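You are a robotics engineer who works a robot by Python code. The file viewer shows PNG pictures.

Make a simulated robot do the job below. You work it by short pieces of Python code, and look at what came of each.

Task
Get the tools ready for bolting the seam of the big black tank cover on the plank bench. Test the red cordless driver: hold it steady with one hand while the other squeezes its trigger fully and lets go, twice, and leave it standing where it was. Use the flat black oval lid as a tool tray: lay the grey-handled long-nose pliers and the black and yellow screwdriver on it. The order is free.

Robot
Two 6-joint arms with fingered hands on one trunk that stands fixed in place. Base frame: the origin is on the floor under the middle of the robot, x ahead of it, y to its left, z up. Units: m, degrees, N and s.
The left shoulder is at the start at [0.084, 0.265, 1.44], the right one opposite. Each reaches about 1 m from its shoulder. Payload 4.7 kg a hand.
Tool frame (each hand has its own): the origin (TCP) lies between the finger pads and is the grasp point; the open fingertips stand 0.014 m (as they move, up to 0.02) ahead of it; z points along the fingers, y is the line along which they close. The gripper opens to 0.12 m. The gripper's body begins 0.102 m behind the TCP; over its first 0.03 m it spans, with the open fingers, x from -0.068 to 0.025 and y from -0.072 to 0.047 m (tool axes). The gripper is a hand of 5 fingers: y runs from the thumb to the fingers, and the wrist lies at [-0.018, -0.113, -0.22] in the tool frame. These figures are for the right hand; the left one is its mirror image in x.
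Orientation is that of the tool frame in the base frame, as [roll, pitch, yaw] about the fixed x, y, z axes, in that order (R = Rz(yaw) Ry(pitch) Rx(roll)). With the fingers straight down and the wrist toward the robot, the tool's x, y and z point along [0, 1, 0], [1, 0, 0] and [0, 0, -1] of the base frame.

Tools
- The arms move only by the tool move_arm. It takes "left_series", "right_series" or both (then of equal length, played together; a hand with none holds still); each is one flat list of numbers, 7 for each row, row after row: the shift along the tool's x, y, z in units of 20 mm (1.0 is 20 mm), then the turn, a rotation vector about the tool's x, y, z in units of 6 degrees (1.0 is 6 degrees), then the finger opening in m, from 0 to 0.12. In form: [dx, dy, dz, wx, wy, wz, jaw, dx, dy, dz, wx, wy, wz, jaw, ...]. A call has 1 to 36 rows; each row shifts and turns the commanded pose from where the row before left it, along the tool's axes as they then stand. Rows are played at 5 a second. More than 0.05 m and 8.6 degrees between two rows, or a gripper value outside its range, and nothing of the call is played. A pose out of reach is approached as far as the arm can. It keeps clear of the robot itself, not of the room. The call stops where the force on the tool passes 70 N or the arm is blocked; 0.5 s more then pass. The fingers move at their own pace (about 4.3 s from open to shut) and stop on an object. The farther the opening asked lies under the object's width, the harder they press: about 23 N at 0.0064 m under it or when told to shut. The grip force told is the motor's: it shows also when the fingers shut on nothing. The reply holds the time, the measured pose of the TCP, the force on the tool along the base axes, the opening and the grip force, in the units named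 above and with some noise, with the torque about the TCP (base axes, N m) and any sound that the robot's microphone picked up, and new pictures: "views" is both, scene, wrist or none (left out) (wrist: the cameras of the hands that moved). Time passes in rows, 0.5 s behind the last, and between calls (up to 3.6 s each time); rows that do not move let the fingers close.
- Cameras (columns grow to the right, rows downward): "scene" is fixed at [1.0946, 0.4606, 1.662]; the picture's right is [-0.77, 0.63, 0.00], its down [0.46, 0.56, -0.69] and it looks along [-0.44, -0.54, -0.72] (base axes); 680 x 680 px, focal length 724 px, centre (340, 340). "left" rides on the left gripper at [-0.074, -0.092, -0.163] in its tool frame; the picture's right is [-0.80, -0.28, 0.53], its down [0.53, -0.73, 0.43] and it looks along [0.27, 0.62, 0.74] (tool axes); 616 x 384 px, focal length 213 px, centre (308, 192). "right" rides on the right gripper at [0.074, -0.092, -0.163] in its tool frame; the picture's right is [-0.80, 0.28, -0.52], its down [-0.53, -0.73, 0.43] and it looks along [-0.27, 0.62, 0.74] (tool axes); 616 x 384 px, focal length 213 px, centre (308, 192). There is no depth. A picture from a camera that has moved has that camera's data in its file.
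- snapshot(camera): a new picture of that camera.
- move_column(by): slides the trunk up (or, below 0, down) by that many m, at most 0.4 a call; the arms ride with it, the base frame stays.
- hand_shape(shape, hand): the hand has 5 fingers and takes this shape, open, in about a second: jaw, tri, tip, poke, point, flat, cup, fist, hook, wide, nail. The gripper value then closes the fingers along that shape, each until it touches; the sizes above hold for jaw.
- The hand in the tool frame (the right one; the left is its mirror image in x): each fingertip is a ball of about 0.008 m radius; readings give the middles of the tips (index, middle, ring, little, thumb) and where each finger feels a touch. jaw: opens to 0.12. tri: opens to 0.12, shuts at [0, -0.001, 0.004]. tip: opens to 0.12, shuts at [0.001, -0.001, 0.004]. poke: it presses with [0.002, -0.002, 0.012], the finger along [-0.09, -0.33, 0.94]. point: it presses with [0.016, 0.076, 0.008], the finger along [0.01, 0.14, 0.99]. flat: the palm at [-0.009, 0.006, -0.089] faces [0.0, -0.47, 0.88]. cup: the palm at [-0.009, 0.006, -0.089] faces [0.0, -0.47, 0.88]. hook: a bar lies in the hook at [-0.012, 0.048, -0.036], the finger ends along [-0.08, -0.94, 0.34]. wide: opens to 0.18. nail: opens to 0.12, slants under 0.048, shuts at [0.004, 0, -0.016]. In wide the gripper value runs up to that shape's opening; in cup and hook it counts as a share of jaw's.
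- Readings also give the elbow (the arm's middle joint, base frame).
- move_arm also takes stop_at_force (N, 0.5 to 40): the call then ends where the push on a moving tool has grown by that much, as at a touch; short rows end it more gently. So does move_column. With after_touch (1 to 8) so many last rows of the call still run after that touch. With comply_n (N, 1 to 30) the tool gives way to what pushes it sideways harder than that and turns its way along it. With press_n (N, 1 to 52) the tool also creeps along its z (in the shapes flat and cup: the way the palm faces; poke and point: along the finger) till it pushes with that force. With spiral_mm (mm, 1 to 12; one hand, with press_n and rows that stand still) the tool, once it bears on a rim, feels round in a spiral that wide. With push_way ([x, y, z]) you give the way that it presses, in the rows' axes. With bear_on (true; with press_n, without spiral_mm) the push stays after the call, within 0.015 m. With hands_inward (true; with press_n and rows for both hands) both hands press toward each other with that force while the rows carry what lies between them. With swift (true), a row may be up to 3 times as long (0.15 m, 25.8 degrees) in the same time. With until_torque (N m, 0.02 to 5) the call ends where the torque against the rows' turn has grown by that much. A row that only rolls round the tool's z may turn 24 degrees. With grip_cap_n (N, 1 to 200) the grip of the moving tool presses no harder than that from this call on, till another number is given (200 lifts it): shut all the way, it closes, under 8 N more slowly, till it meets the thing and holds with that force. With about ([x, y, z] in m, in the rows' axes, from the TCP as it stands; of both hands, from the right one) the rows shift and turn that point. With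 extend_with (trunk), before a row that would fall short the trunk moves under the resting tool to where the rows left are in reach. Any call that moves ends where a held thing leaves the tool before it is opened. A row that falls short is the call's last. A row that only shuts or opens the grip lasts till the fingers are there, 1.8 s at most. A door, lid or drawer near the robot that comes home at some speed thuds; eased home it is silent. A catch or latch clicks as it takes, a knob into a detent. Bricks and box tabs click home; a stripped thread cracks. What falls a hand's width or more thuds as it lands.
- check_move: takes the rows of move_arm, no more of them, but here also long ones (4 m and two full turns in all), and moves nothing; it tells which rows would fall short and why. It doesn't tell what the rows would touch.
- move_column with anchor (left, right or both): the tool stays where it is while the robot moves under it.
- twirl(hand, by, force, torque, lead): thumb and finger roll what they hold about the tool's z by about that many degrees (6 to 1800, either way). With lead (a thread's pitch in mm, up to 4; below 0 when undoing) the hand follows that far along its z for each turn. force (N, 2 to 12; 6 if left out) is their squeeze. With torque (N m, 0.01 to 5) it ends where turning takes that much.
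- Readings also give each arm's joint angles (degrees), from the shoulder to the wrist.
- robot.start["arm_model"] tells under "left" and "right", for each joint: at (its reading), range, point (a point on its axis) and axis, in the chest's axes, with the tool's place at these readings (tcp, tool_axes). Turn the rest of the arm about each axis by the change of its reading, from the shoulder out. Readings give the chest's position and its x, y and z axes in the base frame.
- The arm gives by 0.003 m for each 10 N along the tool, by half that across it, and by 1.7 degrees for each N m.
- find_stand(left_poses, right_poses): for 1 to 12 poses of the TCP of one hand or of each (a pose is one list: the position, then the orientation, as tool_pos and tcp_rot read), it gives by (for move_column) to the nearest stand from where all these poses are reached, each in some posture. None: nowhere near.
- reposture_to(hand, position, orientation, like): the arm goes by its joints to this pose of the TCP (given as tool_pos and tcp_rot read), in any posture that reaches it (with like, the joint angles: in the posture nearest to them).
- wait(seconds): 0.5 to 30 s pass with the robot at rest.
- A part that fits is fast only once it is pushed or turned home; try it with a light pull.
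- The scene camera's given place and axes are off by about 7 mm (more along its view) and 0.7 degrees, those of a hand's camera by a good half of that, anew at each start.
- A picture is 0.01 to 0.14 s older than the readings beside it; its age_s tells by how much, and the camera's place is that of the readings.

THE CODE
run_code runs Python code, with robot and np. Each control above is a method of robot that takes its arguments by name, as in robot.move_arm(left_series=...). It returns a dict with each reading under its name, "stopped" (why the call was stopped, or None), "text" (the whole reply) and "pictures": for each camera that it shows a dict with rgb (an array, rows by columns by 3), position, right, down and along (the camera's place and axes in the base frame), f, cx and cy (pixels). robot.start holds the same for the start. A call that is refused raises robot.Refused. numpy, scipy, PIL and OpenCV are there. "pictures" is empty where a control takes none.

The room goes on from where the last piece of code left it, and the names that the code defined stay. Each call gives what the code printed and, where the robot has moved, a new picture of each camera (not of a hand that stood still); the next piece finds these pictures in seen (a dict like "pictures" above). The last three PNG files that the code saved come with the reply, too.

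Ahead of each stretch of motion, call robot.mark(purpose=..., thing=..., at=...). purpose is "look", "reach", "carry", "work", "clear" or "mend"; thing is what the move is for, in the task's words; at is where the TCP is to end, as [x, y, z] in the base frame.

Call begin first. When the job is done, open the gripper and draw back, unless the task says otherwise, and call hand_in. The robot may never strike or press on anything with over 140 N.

Request:
begin()

```text
The code runs in /workdir/runs/start0.
t: 0.0
left_tool_pos: [0.6589, 0.2614, 1.1776]
left_tcp_rot: [-179.9, -0.1, 90.1]
left_force: [-0.2, 0.1, 0.5]
left_ft_torque: [0.0, -0.02, 0.02]
left_grip_width: 0.1194
left_grip_force: 0.1
left_shape: jaw
left_fingertips: [[-0.0064, 0.0685, 0.0033], [0.0131, 0.0675, 0.0047], [0.0327, 0.0693, 0.0], [0.051, 0.0668, -0.0221], [-0.0003, -0.0698, 0.0031]]
left_joint angles: [37.3, 17.3, 0.0, 116.8, 15.1, -114.8, 17.1]
left_elbow: [0.3701, 0.3619, 1.132]
right_tool_pos: [0.6453, -0.2146, 1.1505]
right_tcp_rot: [-179.9, 0.0, 89.9]
right_force: [-0.5, 0.2, -1.1]
right_ft_torque: [-0.04, -0.05, 0.0]
right_grip_width: 0.1199
right_grip_force: 0.1
right_shape: jaw
right_fingertips: [[0.0069, 0.0668, 0.0037], [-0.0133, 0.0684, 0.0046], [-0.0327, 0.0682, -0.0004], [-0.051, 0.0667, -0.0223], [0.0002, -0.069, 0.0037]]
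right_joint angles: [34.6, 7.6, 0.0, 118.4, 4.5, -114.6, 11.9]
right_elbow: [0.3494, -0.2999, 1.1012]
trunk travel left (down, up): [-0.912, 0.028]
chest position: [0.008, 0.0007, 1.4354]
chest axes: [[1.0, 0.0, -0.0045], [0.0, 1.0, -0.0003], [0.0045, 0.0003, 1.0]]
at 0 s; pictures: scene, right, left
```

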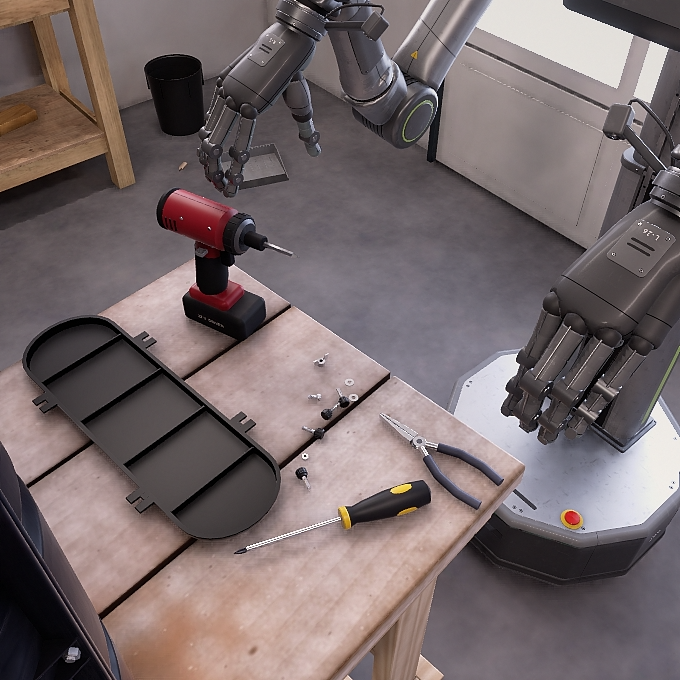

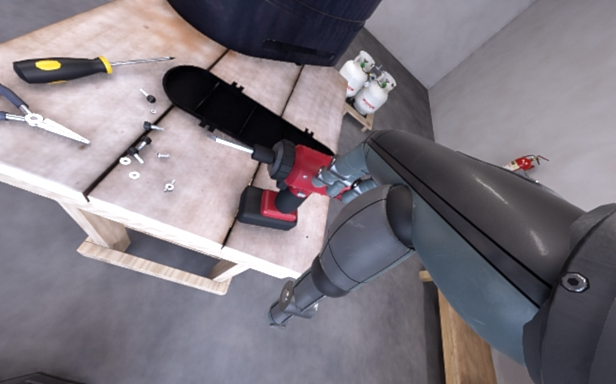

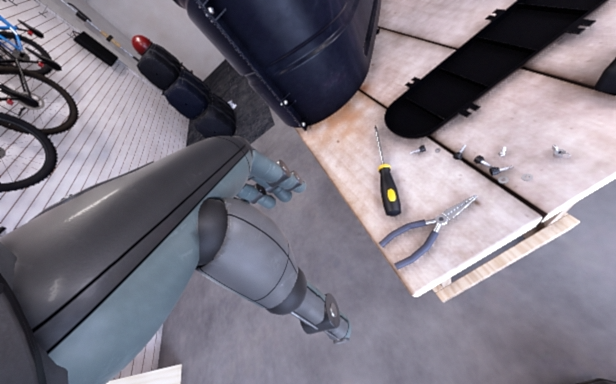

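```python
from PIL import Image
import json
S=robot.start
print(S.keys())
for k,v in S.items():
    if k not in('pictures','text'): print(k, v)
for c,p in S['pictures'].items():
    print(c,{k:(v if k!='rgb' else v.shape) for k,v in p.items()})
P0=S['pictures']
def crop(p,box,s,name):
    im=Image.fromarray(p['rgb']).crop(box); im=im.resize((im.width*s,im.height*s),Image.LANCZOS); im.save(name)
crop(P0['scene'],(140,170,320,350),6,'a.png')
crop(P0['right'],(190,110,370,250),6,'b.png')
crop(P0['scene'],(220,380,520,580),4,'c.png')
```

```text
dict_keys(['stopped', 'text', 't', 'left_tool_pos', 'left_tcp_rot', 'left_force', 'left_ft_torque', 'left_grip_width', 'left_grip_force', 'left_shape', 'left_fingertips', 'left_joint angles', 'left_elbow', 'right_tool_pos', 'right_tcp_rot', 'right_force', 'right_ft_torque', 'right_grip_width', 'right_grip_force', 'right_shape', 'right_fingertips', 'right_joint angles', 'right_elbow', 'trunk travel left (down, up)', 'chest position', 'chest axes', 'pictures', 'arm_model'])
stopped None
t 0.0
left_tool_pos [0.6589, 0.2614, 1.1776]
left_tcp_rot [-179.9, -0.1, 90.1]
left_force [-0.2, 0.1, 0.5]
left_ft_torque [0.0, -0.02, 0.02]
left_grip_width 0.1194
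left_grip_force 0.1
left_shape jaw
left_fingertips [[-0.0064, 0.0685, 0.0033], [0.0131, 0.0675, 0.0047], [0.0327, 0.0693, 0.0], [0.051, 0.0668, -0.0221], [-0.0003, -0.0698, 0.0031]]
left_joint angles [37.3, 17.3, 0.0, 116.8, 15.1, -114.8, 17.1]
left_elbow [0.3701, 0.3619, 1.132]
right_tool_pos [0.6453, -0.2146, 1.1505]
right_tcp_rot [-179.9, 0.0, 89.9]
right_force [-0.5, 0.2, -1.1]
right_ft_torque [-0.04, -0.05, 0.0]
right_grip_width 0.1199
right_grip_force 0.1
right_shape jaw
right_fingertips [[0.0069, 0.0668, 0.0037], [-0.0133, 0.0684, 0.0046], [-0.0327, 0.0682, -0.0004], [-0.051, 0.0667, -0.0223], [0.0002, -0.069, 0.0037]]
right_joint angles [34.6, 7.6, 0.0, 118.4, 4.5, -114.6, 11.9]
right_elbow [0.3494, -0.2999, 1.1012]
trunk travel left (down, up) [-0.912, 0.028]
chest position [0.008, 0.0007, 1.4354]
chest axes [[1.0, 0.0, -0.0045], [0.0, 1.0, -0.0003], [0.0045, 0.0003, 1.0]]
arm_model {'left': {'at': [37.31, 17.31, 0.0, 116.75, 15.15, -114.81, 17.06], 'range': [[-66.0, 170.0], [-23.0, 147.0], [0.0, 0.0], [2.0, 144.0], [-164.0, 164.0], [-115.0, 115.0], [-172.0, 172.0]], 'point': [[0.0636, 0.1909, 0.0007], [0.0771, 0.2651, 0.0051], [0.1552, 0.2955, -0.0918], [0.363, 0.3606, -0.299], [0.4374, 0.337, -0.2226], [0.5336, 0.2778, -0.0317], [0.567, 0.2779, -0.0754]], 'axis': [[0.0013, -0.9553, -0.2958], [0.7928, -0.1793, 0.5825], [0.0, 0.0, 0.0], [0.0027, -0.9547, -0.2974], [-0.4336, 0.2669, -0.8607], [-0.2329, -0.9559, -0.1791], [-0.6082, -0.0006, 0.7938]], 'slides': [False, False, False, False, False, False, False], 'tcp': [0.6487, 0.2601, -0.2511], 'tool_axes': [[0.0, 1.0, 0.0007], [1.0, 0.0, 0.008], [0.008, 0.0007, -1.0]]}, 'right': {'at': [34.63, 7.6, 0.0, 118.39, 4.48, -114.59, 11.88], 'range': [[-66.0, 170.0], [-23.0, 147.0], [0.0, 0.0], [2.0, 144.0], [-164.0, 164.0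], [-115.0, 115.0], [-172.0, 172.0]], 'point': [[0.0636, -0.1917, 0.0006], [0.0763, -0.2661, 0.0044], [0.1485, -0.2764, -0.1009], [0.3436, -0.2949, -0.3288], [0.4196, -0.2753, -0.2529], [0.5202, -0.2341, -0.0596], [0.5536, -0.234, -0.1033]], 'axis': [[-0.0013, -0.9554, 0.2952], [-0.8204, -0.1678, -0.5466], [0.0, 0.0, 0.0], [0.094, -0.9825, 0.1605], [0.4536, 0.1858, 0.8716], [0.1629, -0.9788, 0.1239], [0.608, 0.0007, -0.7939]], 'slides': [False, False, False, False, False, False, False], 'tcp': [0.6354, -0.216, -0.279], 'tool_axes': [[0.0006, 1.0, 0.0014], [1.0, -0.0006, 0.0078], [0.0078, 0.0014, -1.0]]}}
scene {'position': array([1.0946, 0.4606, 1.662 ]), 'right': array([-0.7727,  0.6348,  0.    ]), 'down': array([ 0.4565,  0.5556, -0.6949]), 'along': array([-0.4411, -0.5369, -0.7191]), 'f': 724.5, 'cx': 340.0, 'cy': 340.0, 'age_s': 0.057, 'rgb': (680, 680, 3)}
right {'position': array([ 0.5533, -0.1415,  1.3132]), 'right': array([ 0.2797, -0.8049,  0.5233]), 'down': array([-0.7343, -0.5305, -0.4235]), 'along': array([ 0.6184, -0.2659, -0.7395]), 'f': 212.7, 'cx': 308.0, 'cy': 192.0, 'age_s': 0.037, 'rgb': (384, 616, 3)}
left {'position': array([0.5683, 0.1859, 1.3397]), 'right': array([-0.2805, -0.8032, -0.5255]), 'down': array([-0.7329,  0.5326, -0.4231]), 'along': array([ 0.6198,  0.2665, -0.7381]), 'f': 212.7, 'cx': 308.0, 'cy': 192.0, 'age_s': 0.046, 'rgb': (384, 616, 3)}
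at 0 s; pictures: a.png, b.png, c.png
```

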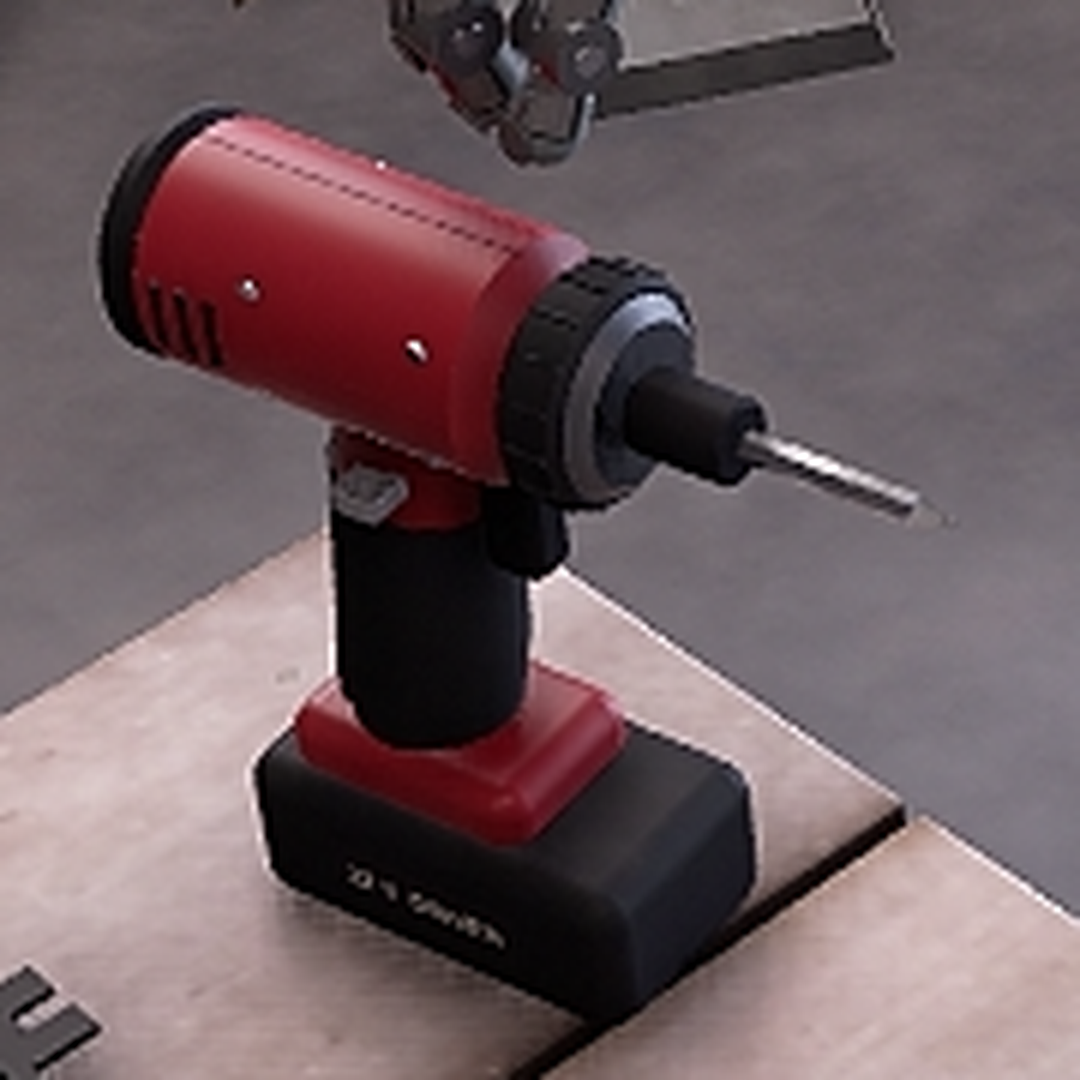

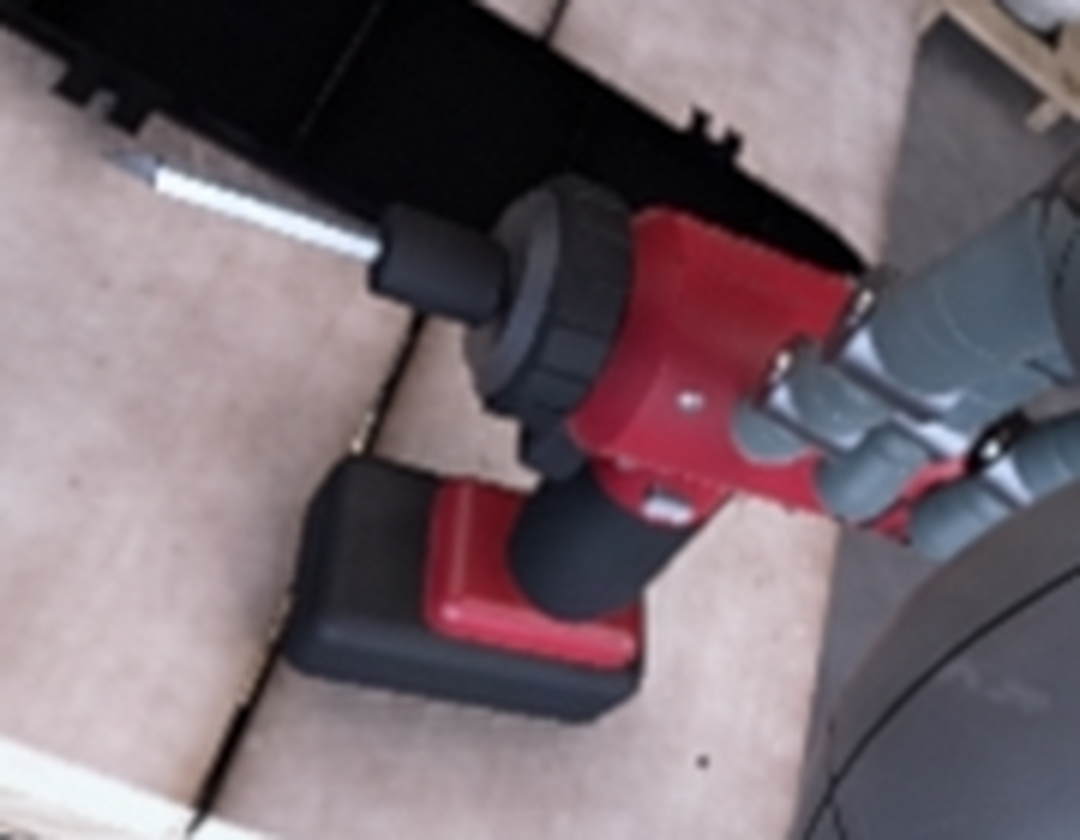

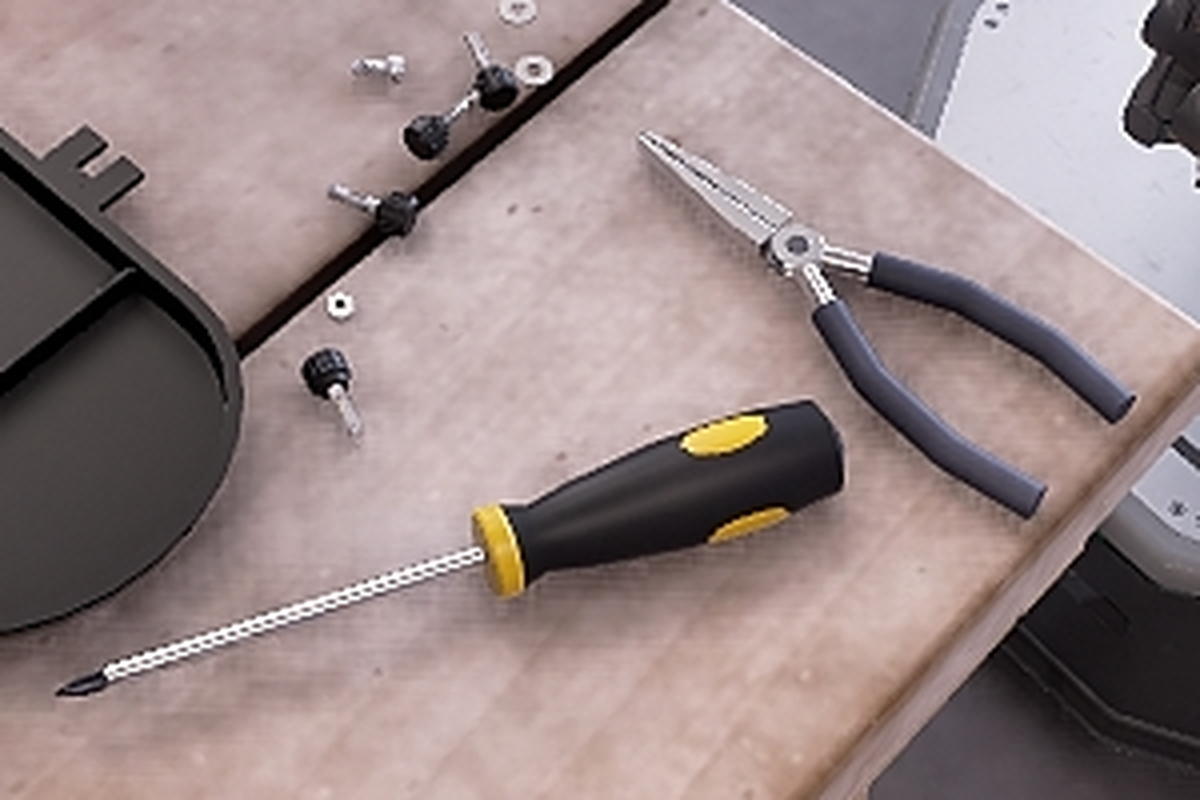

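```python
from scipy.spatial.transform import Rotation as Rot
from PIL import ImageDraw
def snap(cam,n=4):
    ims=[];ps=[]
    for i in range(n):
        r=robot.snapshot(camera=cam); p=r['pictures'][cam]; ims.append(p['rgb'].astype(float)); ps.append(p)
    q=dict(ps[-1]); q['rgb']=np.clip(np.mean(ims,0),0,255).astype(np.uint8)
    for k in('position','right','down','along'): q[k]=np.mean([p[k] for p in ps],0)
    return q
def ray(p,uv):
    d=p['along']+p['right']*(uv[0]-p['cx'])/p['f']+p['down']*(uv[1]-p['cy'])/p['f']
    return np.array(p['position']),d/np.linalg.norm(d)
def proj(p,X):
    d=np.array(X)-p['position']; z=d@p['along']
    return np.stack([p['cx']+p['f']*(d@p['right'])/z,p['cy']+p['f']*(d@p['down'])/z],-1)
def onz(p,uv,z):
    o,d=ray(p,uv); return o+d*(z-o[2])/d[2]
def tri(*obs):
    A=np.zeros((3,3));b=np.zeros(3)
    for p,uv in obs:
        o,d=ray(p,uv); M=np.eye(3)-np.outer(d,d); A+=M;b+=M@o
    X=np.linalg.solve(A,b)
    return X.round(4),[ (proj(p,X)-uv).round(1).tolist() for p,uv in obs]
def zoom(p,box,s,name,gamma=1.0,pts=None,step=10,lines=None):
    a=(255*(p['rgb']/255.)**gamma).astype(np.uint8)
    im=Image.fromarray(a).crop(box); im=im.resize((im.width*s,im.height*s),Image.BICUBIC)
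    d=ImageDraw.Draw(im)
    for u in range((box[0]//step+1)*step,box[2],step):
        x=(u-box[0])*s; d.line([x,0,x,8],fill=(0,255,0)); d.text((x+2,8),str(u),fill=(0,255,0))
    for v in range((box[1]//step+1)*step,box[3],step):
        y=(v-box[1])*s; d.line([0,y,8,y],fill=(0,255,0)); d.text((10,y-4),str(v),fill=(0,255,0))
    if pts is not None:
        for X in pts:
            u,v=proj(p,X); x=(u-box[0])*s;y=(v-box[1])*s; d.ellipse([x-2,y-2,x+2,y+2],fill=(0,255,255))
    if lines is not None:
        for L in lines:
            uv=proj(p,np.array(L)); d.line([((u-box[0])*s,(v-box[1])*s) for u,v in uv],fill=(0,255,255))
    im.save(name)
A={c:snap(c) for c in('scene','left','right')}
zoom(A['left'],(350,80,590,310),5,'a.png')
zoom(A['right'],(0,30,240,260),5,'b.png')
zoom(A['scene'],(0,280,340,620),3,'c.png',gamma=0.6,step=20)
```

```text
at 0 s; pictures: a.png, b.png, c.png
```

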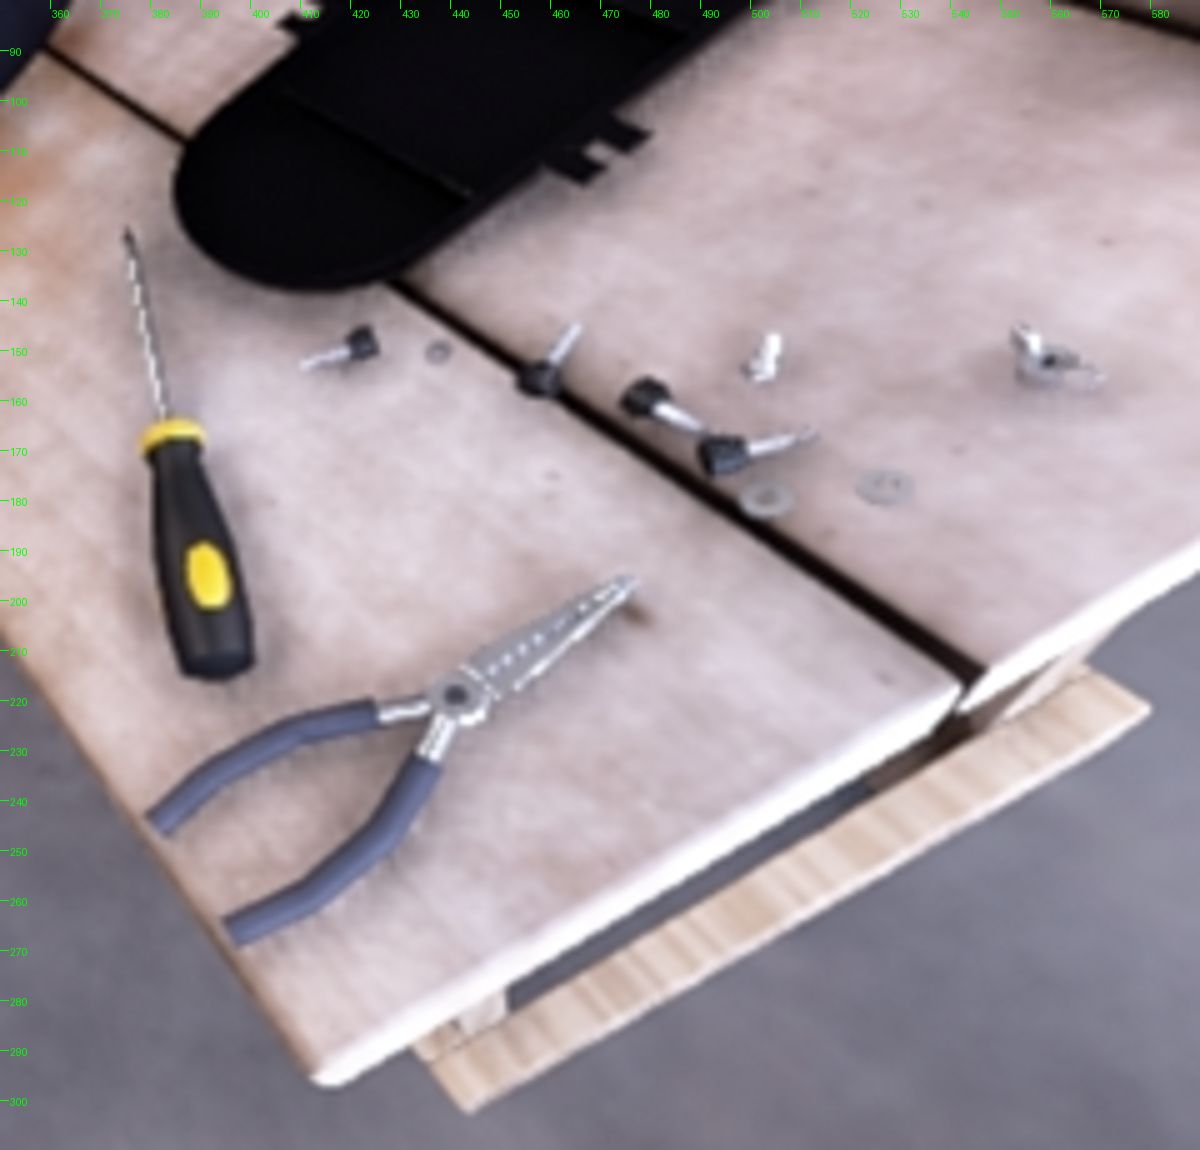

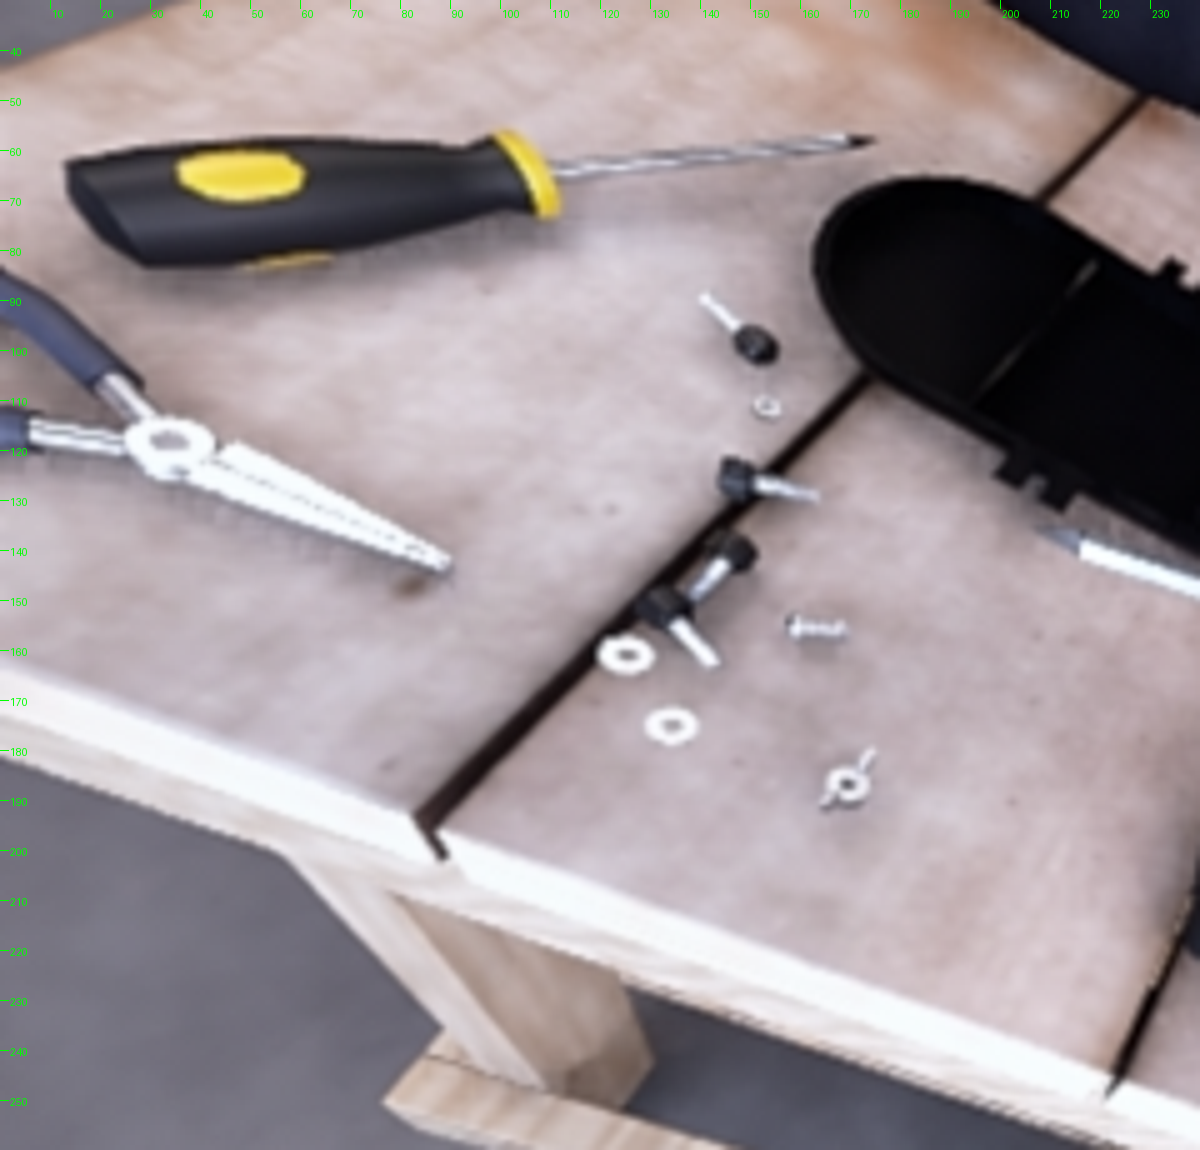

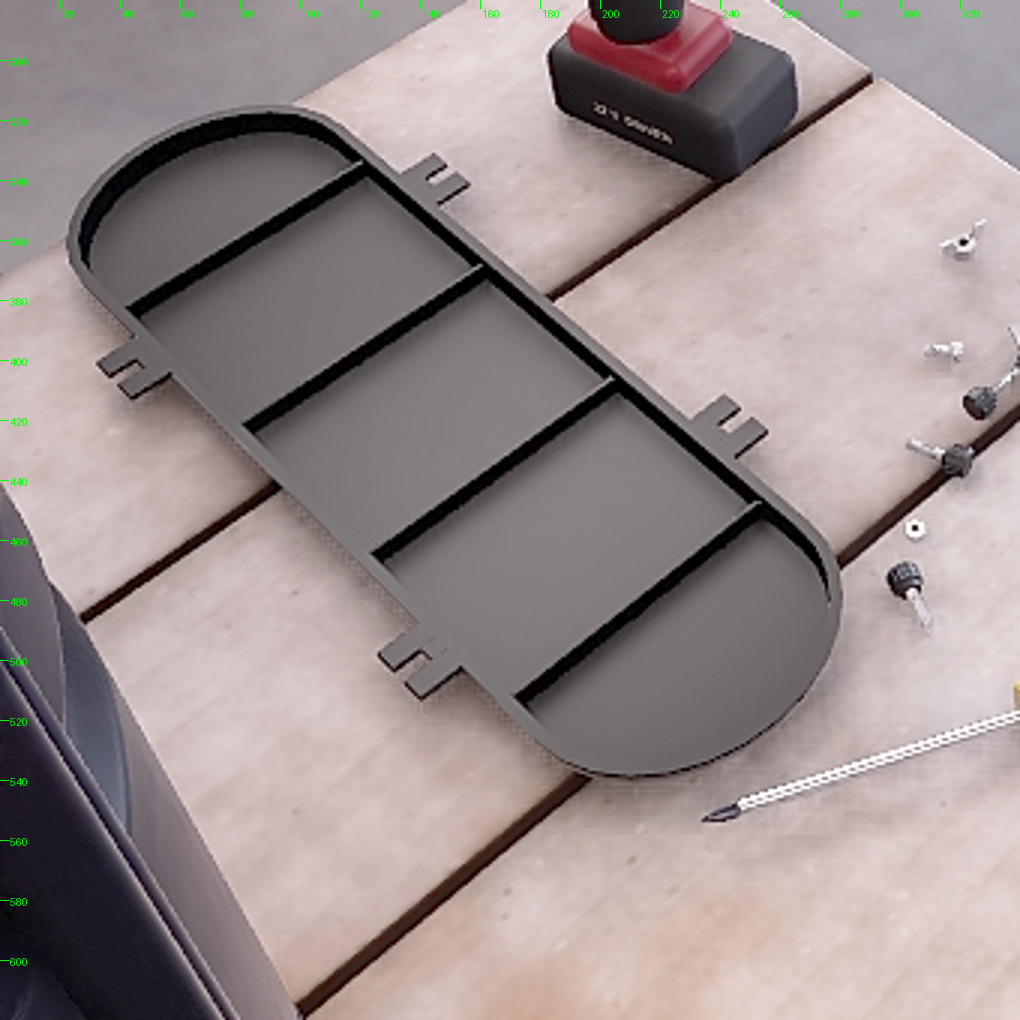

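```python
obs={
'pivot':dict(scene=(419,441),left=(441.2,219),right=(34,118)),
'ptip':dict(scene=(380.8,413.8),left=(476.8,195.8),right=(90.4,143.2)),
'w1':dict(scene=(353.5,397.5),left=(503.4,179.8),right=(125.4,161)),
'w2':dict(scene=(349.5,382.2),left=(527.2,177.2),right=(134.4,175.2)),
'nut':dict(scene=(305,456),left=(437.6,150.2),right=(153.4,111.2)),
'sdtip':dict(scene=(234,553.5),left=(375.4,125.4),right=(175.4,57.8)),
'wing':dict(scene=(321,361),left=(559.8,151.8),right=(169.6,186.8)),
'knob1':dict(scene=(301.5,472.8),left=(422.6,148.6),right=(151.2,99)),
'hfar':dict(scene=(479.3,505.8),left=(381.4,245.2)),
'hnear':dict(scene=(501.8,482),left=(396,266.4)),
'bit':dict(scene=(140+948/6,170+522/6),right=(190+105/6,110+157/6)),
'chuck':dict(scene=(140+752/6,170+443/6),right=(190+378/6,110+248/6)),
}
for k,o in obs.items():
    print(k,tri(*[(A[c],uv) for c,uv in o.items()]), tri(*[(A[c],uv) for c,uv in o.items() if c!='scene'])[0] if len(o)==3 else '')
zoom(A['scene'],(145,175,305,345),6,'a.png',gamma=0.5)
zoom(A['right'],(200,120,360,240),7,'b.png',gamma=0.55)
zoom(A['left'],(376,0,616,150),5,'c.png',gamma=0.5)
```

```text
pivot (array([0.6939, 0.1259, 0.9567]), [[2.5, 0.7], [-0.9, -3.5], [-1.8, 2.4]]) [0.6933 0.1274 0.956 ]
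ptip (array([0.7012, 0.0641, 0.9545]), [[1.5, 0.5], [-1.5, -3.3], [-2.0, 2.5]]) [0.7007 0.0651 0.9542]
w1 (array([0.7064, 0.0195, 0.9481]), [[2.2, 0.5], [-1.8, -3.4], [-1.0, 2.4]]) [0.7052 0.0207 0.9487]
w2 (array([ 0.6937, -0.0036,  0.9479]), [[2.1, 0.5], [-2.1, -3.4], [-0.9, 2.5]]) [ 0.6925 -0.0024  0.9487]
nut (array([0.8105, 0.0531, 0.9513]), [[1.8, 0.7], [-0.9, -2.7], [-0.9, 2.0]]) [0.8097 0.0541 0.9513]
sdtip (array([0.9474, 0.1082, 0.9611]), [[0.9, 0.6], [-0.6, -1.9], [-1.0, 1.6]]) [0.9476 0.1088 0.9606]
wing (array([ 0.7023, -0.0523,  0.9538]), [[2.0, 0.3], [-2.7, -3.0], [-0.5, 2.3]]) [ 0.7006 -0.051   0.9557]
knob1 (array([0.829 , 0.0704, 0.9539]), [[1.7, 0.7], [-0.8, -2.4], [-0.8, 1.9]]) [0.8283 0.0713 0.954 ]
hfar (array([0.6992, 0.2298, 0.9489]), [[2.7, 1.1], [1.0, -1.5]]) 
hnear (array([0.6571, 0.2255, 0.9506]), [[2.9, 1.0], [1.1, -1.7]]) 
bit (array([ 0.7093, -0.0846,  1.1136]), [[1.1, 0.4], [1.4, -0.1]]) 
chuck (array([ 0.7256, -0.1305,  1.1139]), [[-0.0, 0.0], [-0.0, 0.0]])
at 0 s; pictures: a.png, b.png, c.png
```

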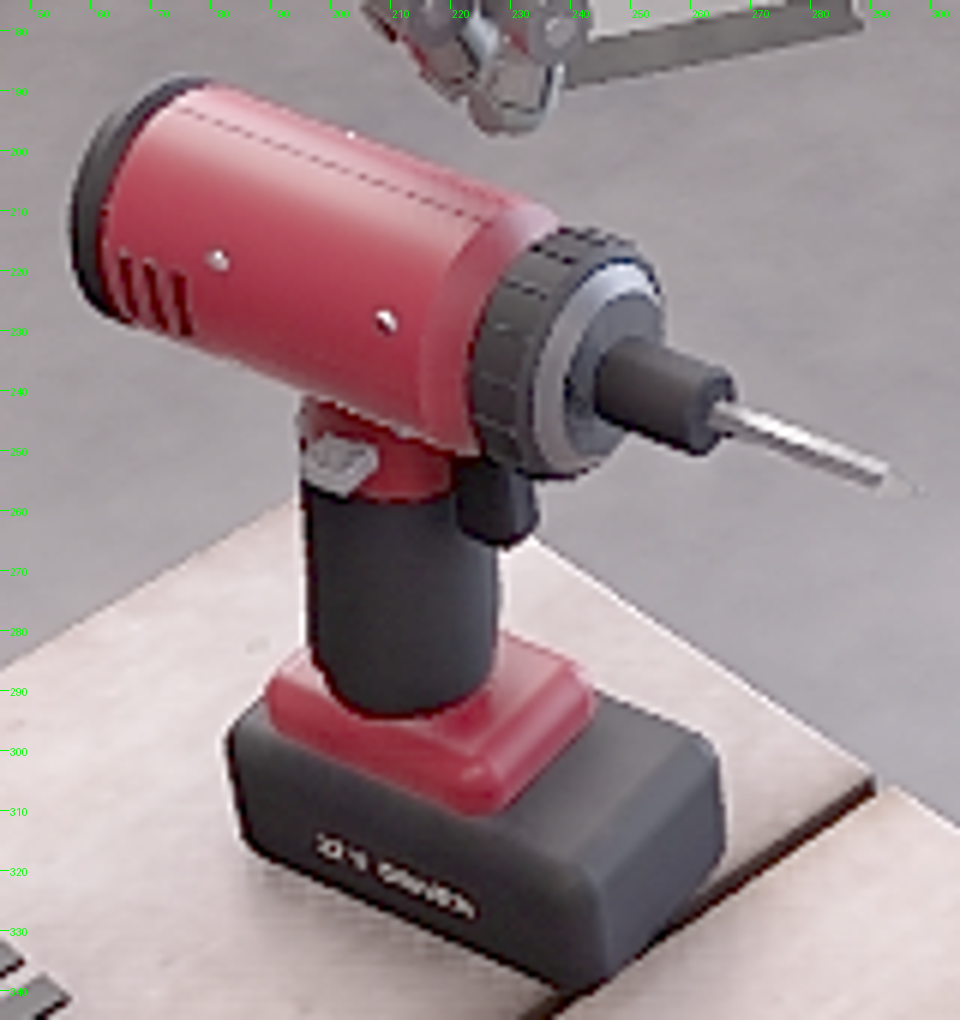

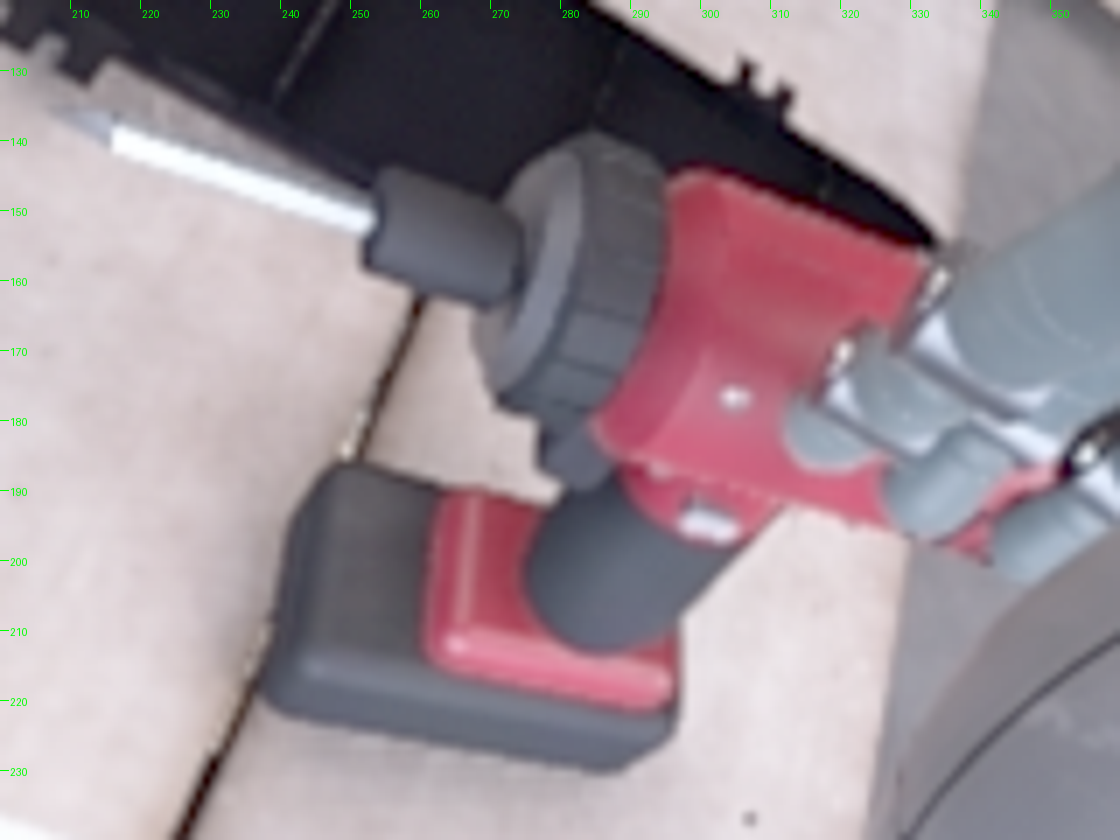

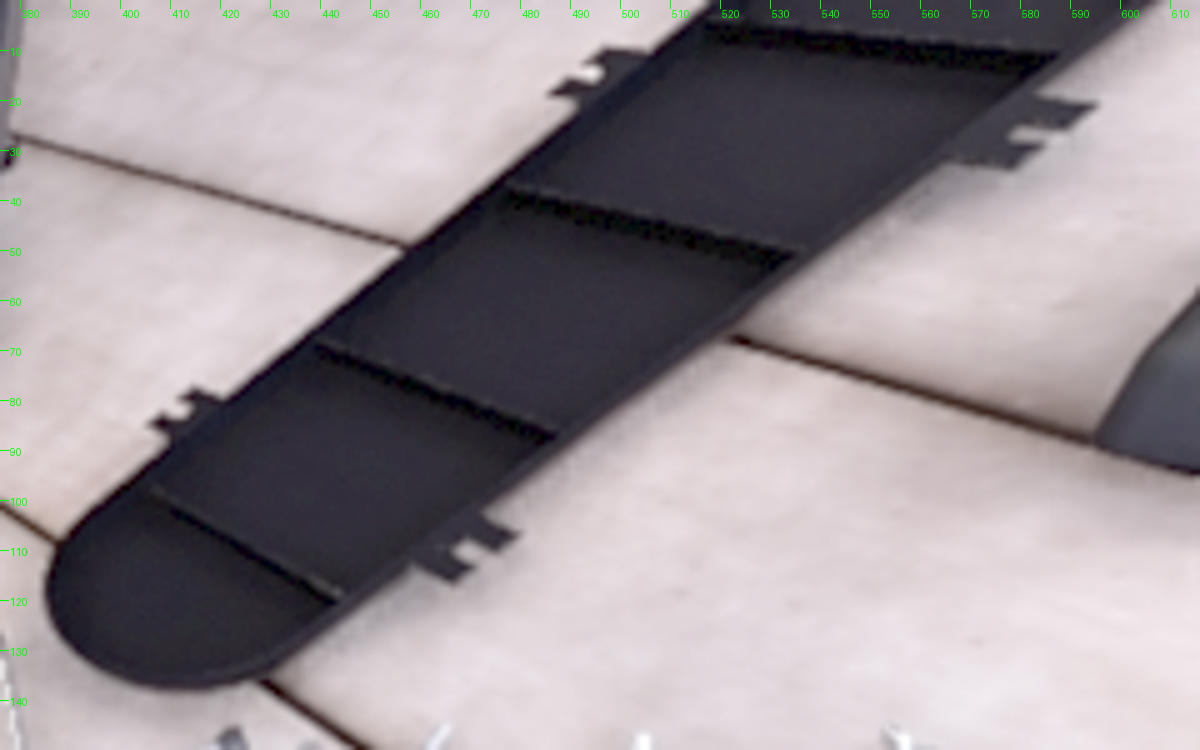

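```python
from scipy.optimize import least_squares
import cv2
obs.update({
't1a':dict(scene=(242,411.7),left=(480.2,107),right=(212.4,132.6)),
't1b':dict(scene=(256,423.3),left=(467,116.8),right=(198.8,125)),
't2a':dict(scene=(145,331),left=(595.6,20.8)),
't2b':dict(scene=(156.7,341.3),left=(578.4,33.6)),
't3a':dict(scene=(126,498),left=(414.6,77.6)),
't3b':dict(scene=(140,512.7),left=(405.8,84.8)),
't4a':dict(scene=(32,400.7),left=(496.6,9.6),right=(313.6,132.9)),
't4b':dict(scene=(44,412.7),left=(485.6,18.6),right=(305.9,128.6)),
})
cams=['scene','left','right']
def corr(p,x):
    # x: shift(3) and rotvec(3) in the camera's own axes
    M=np.stack([p['right'],p['down'],p['along']],1); U,_,Vt=np.linalg.svd(M); M=U@Vt
    q=dict(p); q['position']=np.array(p['position'])+M@x[:3]; N=M@Rot.from_rotvec(x[3:]).as_matrix()
    q['right'],q['down'],q['along']=N.T; return q
names=list(obs)
X0=np.array([tri(*[(A[c],uv) for c,uv in obs[k].items()])[0] for k in names])
sig={'scene':np.array([.004,.004,.007,.007,.007,.007]),'left':np.array([.0025,.0025,.004,.0045,.0045,.0045])}; sig['right']=sig['left']
def res(v):
    r=[];C={c:corr(A[c],v[6*i:6*i+6]) for i,c in enumerate(cams)}
    for i,c in enumerate(cams): r+=list(v[6*i:6*i+6]/sig[c])
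    X=dict(zip(names,v[18:].reshape(-1,3)))
    for k in names:
        for c,uv in obs[k].items(): r+=list((proj(C[c],X[k])-uv)/0.4)
    zt=[X[k][2] for k in names if k[0]=='t']; r+=list((np.array(zt)-np.mean(zt))/0.0007)
    r+=[(X['w1'][2]-X['w2'][2])/0.0005,(X['bit'][2]-X['chuck'][2])/0.0005]
    return np.array(r)
sol=least_squares(res,np.r_[np.zeros(18),X0.ravel()],loss='soft_l1')
CX={c:sol.x[6*i:6*i+6] for i,c in enumerate(cams)}
B={c:corr(A[c],CX[c]) for c in cams}
for c in cams: print(c,(CX[c][:3]*1000).round(1),np.degrees(CX[c][3:]).round(2))
for k,o in obs.items(): print(k,tri(*[(B[c],uv) for c,uv in o.items()]))
def ortho(p,z,xr,yr,res_,name,gamma=0.7,grid=0.05,lines=None):
    xs=np.arange(xr[1],xr[0],-res_); ys=np.arange(yr[1],yr[0],-res_)
    G=np.stack(np.broadcast_arrays(xs[:,None],ys[None,:],z),-1)
    uv=proj(p,G).astype(np.float32)-0.5
    a=(255*(p['rgb']/255.)**gamma).astype(np.uint8)
    im=Image.fromarray(cv2.remap(a,uv[...,0],uv[...,1],cv2.INTER_CUBIC)); d=ImageDraw.Draw(im)
    for x in np.arange(np.ceil(xr[0]/grid)*grid,xr[1],grid):
        r=(xr[1]-x)/res_; d.text((2,r-5),'%.2f'%x,fill=(0,160,0))
        for y in np.arange(np.ceil(yr[0]/grid)*grid,yr[1],grid):
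            c=(yr[1]-y)/res_; d.line([c-3,r,c+3,r],fill=(0,255,0)); d.line([c,r-3,c,r+3],fill=(0,255,0)); d.text((c-10,2),'%.2f'%y,fill=(0,160,0))
    if lines is not None:
        for L in lines: d.line([((yr[1]-q[1])/res_,(xr[1]-q[0])/res_) for q in L],fill=(0,255,255))
    im.save(name)
ortho(B['scene'],0.96,(0.6,1.15),(-0.36,0.28),0.0005,'a.png')
```

```text
scene [ 1.  -0.6 -1.6] [-0.05  0.22  0.21]
left [-0.6 -2.8  1.9] [ 0.17 -0.15 -0.13]
right [-1.2  1.9 -1.1] [-0.02 -0.19 -0.08]
pivot (array([0.6935, 0.1274, 0.9577]), [[0.3, 0.1], [0.1, -0.2], [0.1, 0.0]])
ptip (array([0.7007, 0.0658, 0.9558]), [[-0.5, 0.0], [-0.0, -0.0], [-0.7, 0.1]])
w1 (array([0.7058, 0.0213, 0.9497]), [[0.2, 0.1], [-0.0, -0.2], [0.0, 0.1]])
w2 (array([ 0.6932, -0.0017,  0.9495]), [[0.1, 0.0], [-0.1, -0.1], [-0.0, 0.1]])
nut (array([0.8096, 0.0549, 0.9531]), [[0.3, 0.2], [0.1, -0.2], [0.0, 0.0]])
sdtip (array([0.9461, 0.1097, 0.963 ]), [[-0.1, 0.0], [0.0, 0.0], [-0.1, -0.0]])
wing (array([ 0.7016, -0.0502,  0.9557]), [[0.0, -0.2], [-0.2, 0.2], [0.2, -0.1]])
knob1 (array([0.8281, 0.0721, 0.9558]), [[0.2, 0.1], [0.1, 0.0], [0.2, -0.1]])
hfar (array([0.7014, 0.2317, 0.9537]), [[-0.1, -0.0], [-0.0, 0.1]])
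hnear (array([0.6596, 0.2275, 0.9553]), [[-0.1, -0.0], [-0.1, 0.1]])
bit (array([ 0.7055, -0.0833,  1.113 ]), [[0.6, 0.2], [0.7, -0.1]])
chuck (array([ 0.7216, -0.1292,  1.1136]), [[-0.5, -0.2], [-0.5, 0.1]])
t1a (array([ 0.8335, -0.0406,  0.9639]), [[-0.3, -0.1], [0.0, 0.1], [-0.1, -0.0]])
t1b (array([ 0.8305, -0.0149,  0.9642]), [[-0.2, -0.1], [-0.1, 0.1], [-0.1, 0.0]])
t2a (array([ 0.8562, -0.2389,  0.9646]), [[0.0, 0.1], [0.1, -0.1]])
t2b (array([ 0.8535, -0.2124,  0.964 ]), [[-0.0, -0.0], [-0.0, 0.0]])
t3a (array([ 1.0009, -0.0214,  0.9635]), [[0.3, 0.4], [0.2, -0.3]])
t3b (array([0.998 , 0.0031, 0.9631]), [[-0.4, -0.5], [-0.2, 0.3]])
t4a (array([ 1.0238, -0.2199,  0.9642]), [[0.6, 0.3], [-0.2, -0.3], [0.1, 0.2]])
t4b (array([ 1.0206, -0.1955,  0.963 ]), [[-0.4, -0.4], [0.1, 0.3], [-0.1, -0.1]])
at 0 s; pictures: a.png
```

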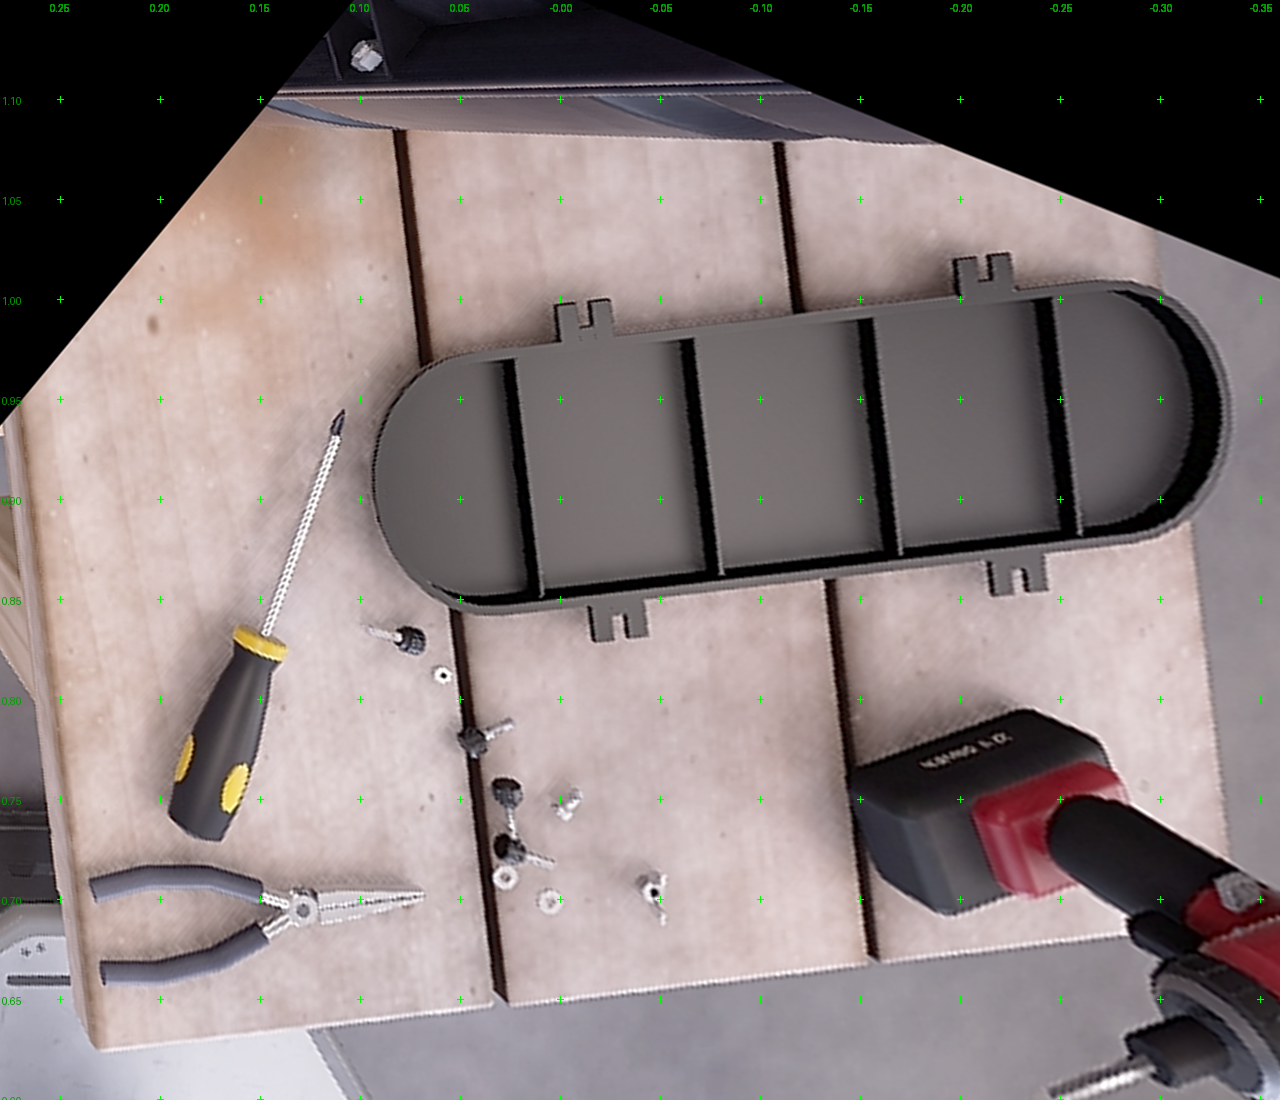

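```python
AM=S['arm_model']
last={'r':S}
def fk(hand,q,rd=None):
    rd=rd or last['r']; m=AM[hand]
    R=np.eye(3);t=np.zeros(3);pts=[]
    for i in range(7):
        a=np.array(m['axis'][i]);p=np.array(m['point'][i]); pts.append(R@p+t)
        if np.linalg.norm(a)<0.5: continue
        Ri=Rot.from_rotvec(a/np.linalg.norm(a)*np.radians(q[i]-m['at'][i])).as_matrix()
        t=R@(p-Ri@p)+t; R=R@Ri
    C=np.array(rd['chest axes']).T;c=np.array(rd['chest position'])
    return C@(R@np.array(m['tcp'])+t)+c, C@R@np.array(m['tool_axes']).T, np.array(pts)@C.T+c
def ik(hand,pos,Rm,q0=None):
    m=AM[hand]; idx=[0,1,3,4,5,6]; rg=np.array(m['range'])[idx]
    q0=np.array(last['r'][hand+'_joint angles'] if q0 is None else q0,float)
    def full(v): q=np.zeros(7);q[idx]=v;return q
    def f(v):
        p,R,_=fk(hand,full(v)); return np.r_[(p-pos)*100,Rot.from_matrix(R@Rm.T).as_rotvec()*20]
    s=least_squares(f,np.clip(q0[idx],rg[:,0]+.01,rg[:,1]-.01),bounds=(rg[:,0],rg[:,1]))
    return full(s.x),np.linalg.norm(s.fun)/100
def Rz(a): return Rot.from_euler('z',a,degrees=True).as_matrix()
def Rx(a): return Rot.from_euler('x',a,degrees=True).as_matrix()
def Ry(a): return Rot.from_euler('y',a,degrees=True).as_matrix()
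RD=np.array([[0,1,0],[1,0,0],[0,0,-1.]]).T
def down(az,tilt=0,lean=0): # tool y at azimuth az; tilt>0: fingers point toward +y(tool); lean>0: toward +x(tool)
    return Rz(az)@RD@Ry(lean)@Rx(-tilt)
def rpy(R): return Rot.from_matrix(R).as_euler('xyz',degrees=True)
def azv(a): return np.array([np.cos(np.radians(a)),np.sin(np.radians(a)),0])
LC=np.array([0.9272,-0.1175,0]);LU=azv(-83.5);LW=azv(6.5)
def lid(s,w,z): return LC+s*LU+w*LW+[0,0,z]
def shake(phi): # left hand, little finger down, tool z at azimuth phi
    return np.stack([[0,0,-1.],azv(phi+90),azv(phi)],1)
tests={'sdpick':('left',[0.789,0.165,0.965],down(70.5)),
'sdplace12':('left',lid(-0.108,0.033,0.977),down(6.5,12,3)),
'sdplace20':('left',lid(-0.108,0.033,0.977),down(6.5,20,3)),
'sdplace25':('left',lid(-0.108,0.033,0.977),down(6.5,25,3)),
'sdnear':('left',lid(-0.108,-0.033,0.977),down(6.5,5,3)),
'plpick':('left',[0.69,0.152,0.962],down(7)),
'plplace':('left',lid(-0.097,-0.022,0.974),down(6.5,0)),
'plplace4':('left',lid(-0.097,-0.022,0.974),down(6.5,4)),
'poke':('left',[0.737,-0.172,1.066],shake(-51)),
'hold':('right',[0.75,-0.21,1.116],down(19.3)),
}
for k,(h,p,R) in tests.items():
    q,e=ik(h,np.array(p),R); pts=fk(h,q)[2]
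    r=robot.find_stand(**{h+'_poses':[[float(v) for v in list(p)+list(rpy(R))]]})
    print(k,np.round(p,3),q.round(0),round(e,4),'elbow',pts[3].round(3),'j5',pts[5].round(3),'|',r['text'][:160])
```

```text
sdpick [0.789 0.165 0.965] [ 53.  -6.   0.  44. -34. -93.  87.] 0.0 elbow [0.423 0.167 1.194] j5 [0.734 0.064 1.185] | by: -0.2
sdplace12 [ 0.948 -0.006  0.977] [ 69.  -8.   0.  10. -36. -31.  55.] 0.039 elbow [0.464 0.12  1.292] j5 [0.748 0.011 1.169] | by: None
sdplace20 [ 0.948 -0.006  0.977] [ 67.  -9.   0.  10. -51. -28.  68.] 0.0301 elbow [0.457 0.117 1.28 ] j5 [0.736 0.005 1.149] | by: None
sdplace25 [ 0.948 -0.006  0.977] [ 66. -10.   0.  10. -63. -27.  78.] 0.0262 elbow [0.453 0.115 1.271] j5 [0.728 0.002 1.135] | by: None
sdnear [ 0.882 -0.014  0.977] [ 71. -10.   0.  10. -26. -42.  48.] 0.0056 elbow [0.461 0.104 1.302] j5 [ 0.743 -0.018  1.187] | by: None
plpick [0.69  0.152 0.962] [ 25.  -7.   0.  94. -14. -81.  13.] 0.0 elbow [0.274 0.198 1.061] j5 [0.575 0.156 1.182] | by: 0.0
plplace [ 0.894 -0.024  0.974] [ 71.  -9.   0.  10. -18. -41.  43.] 0.0224 elbow [0.466 0.111 1.305] j5 [ 0.751 -0.004  1.193] | by: None
plplace4 [ 0.894 -0.024  0.974] [ 70. -10.   0.  10. -23. -39.  47.] 0.0154 elbow [0.463 0.108 1.3  ] j5 [ 0.746 -0.01   1.185] | by: None
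solution.py:74: UserWarning: Gimbal lock detected. Setting third angle to zero since it is not possible to uniquely determine all angles.
poke [ 0.737 -0.172  1.066] [ 25. -23.   0.  58. 147. -11. -76.] 0.0408 elbow [0.249 0.087 1.087] j5 [ 0.548 -0.029  1.02 ] | by: None
hold [ 0.75  -0.21   1.116] [ 41.  13.   0.  92.  21. -94.  -3.] 0.0 elbow [ 0.39  -0.325  1.145] j5 [ 0.649 -0.264  1.336] | by: 0.0
at 0 s; pictures: scene
```

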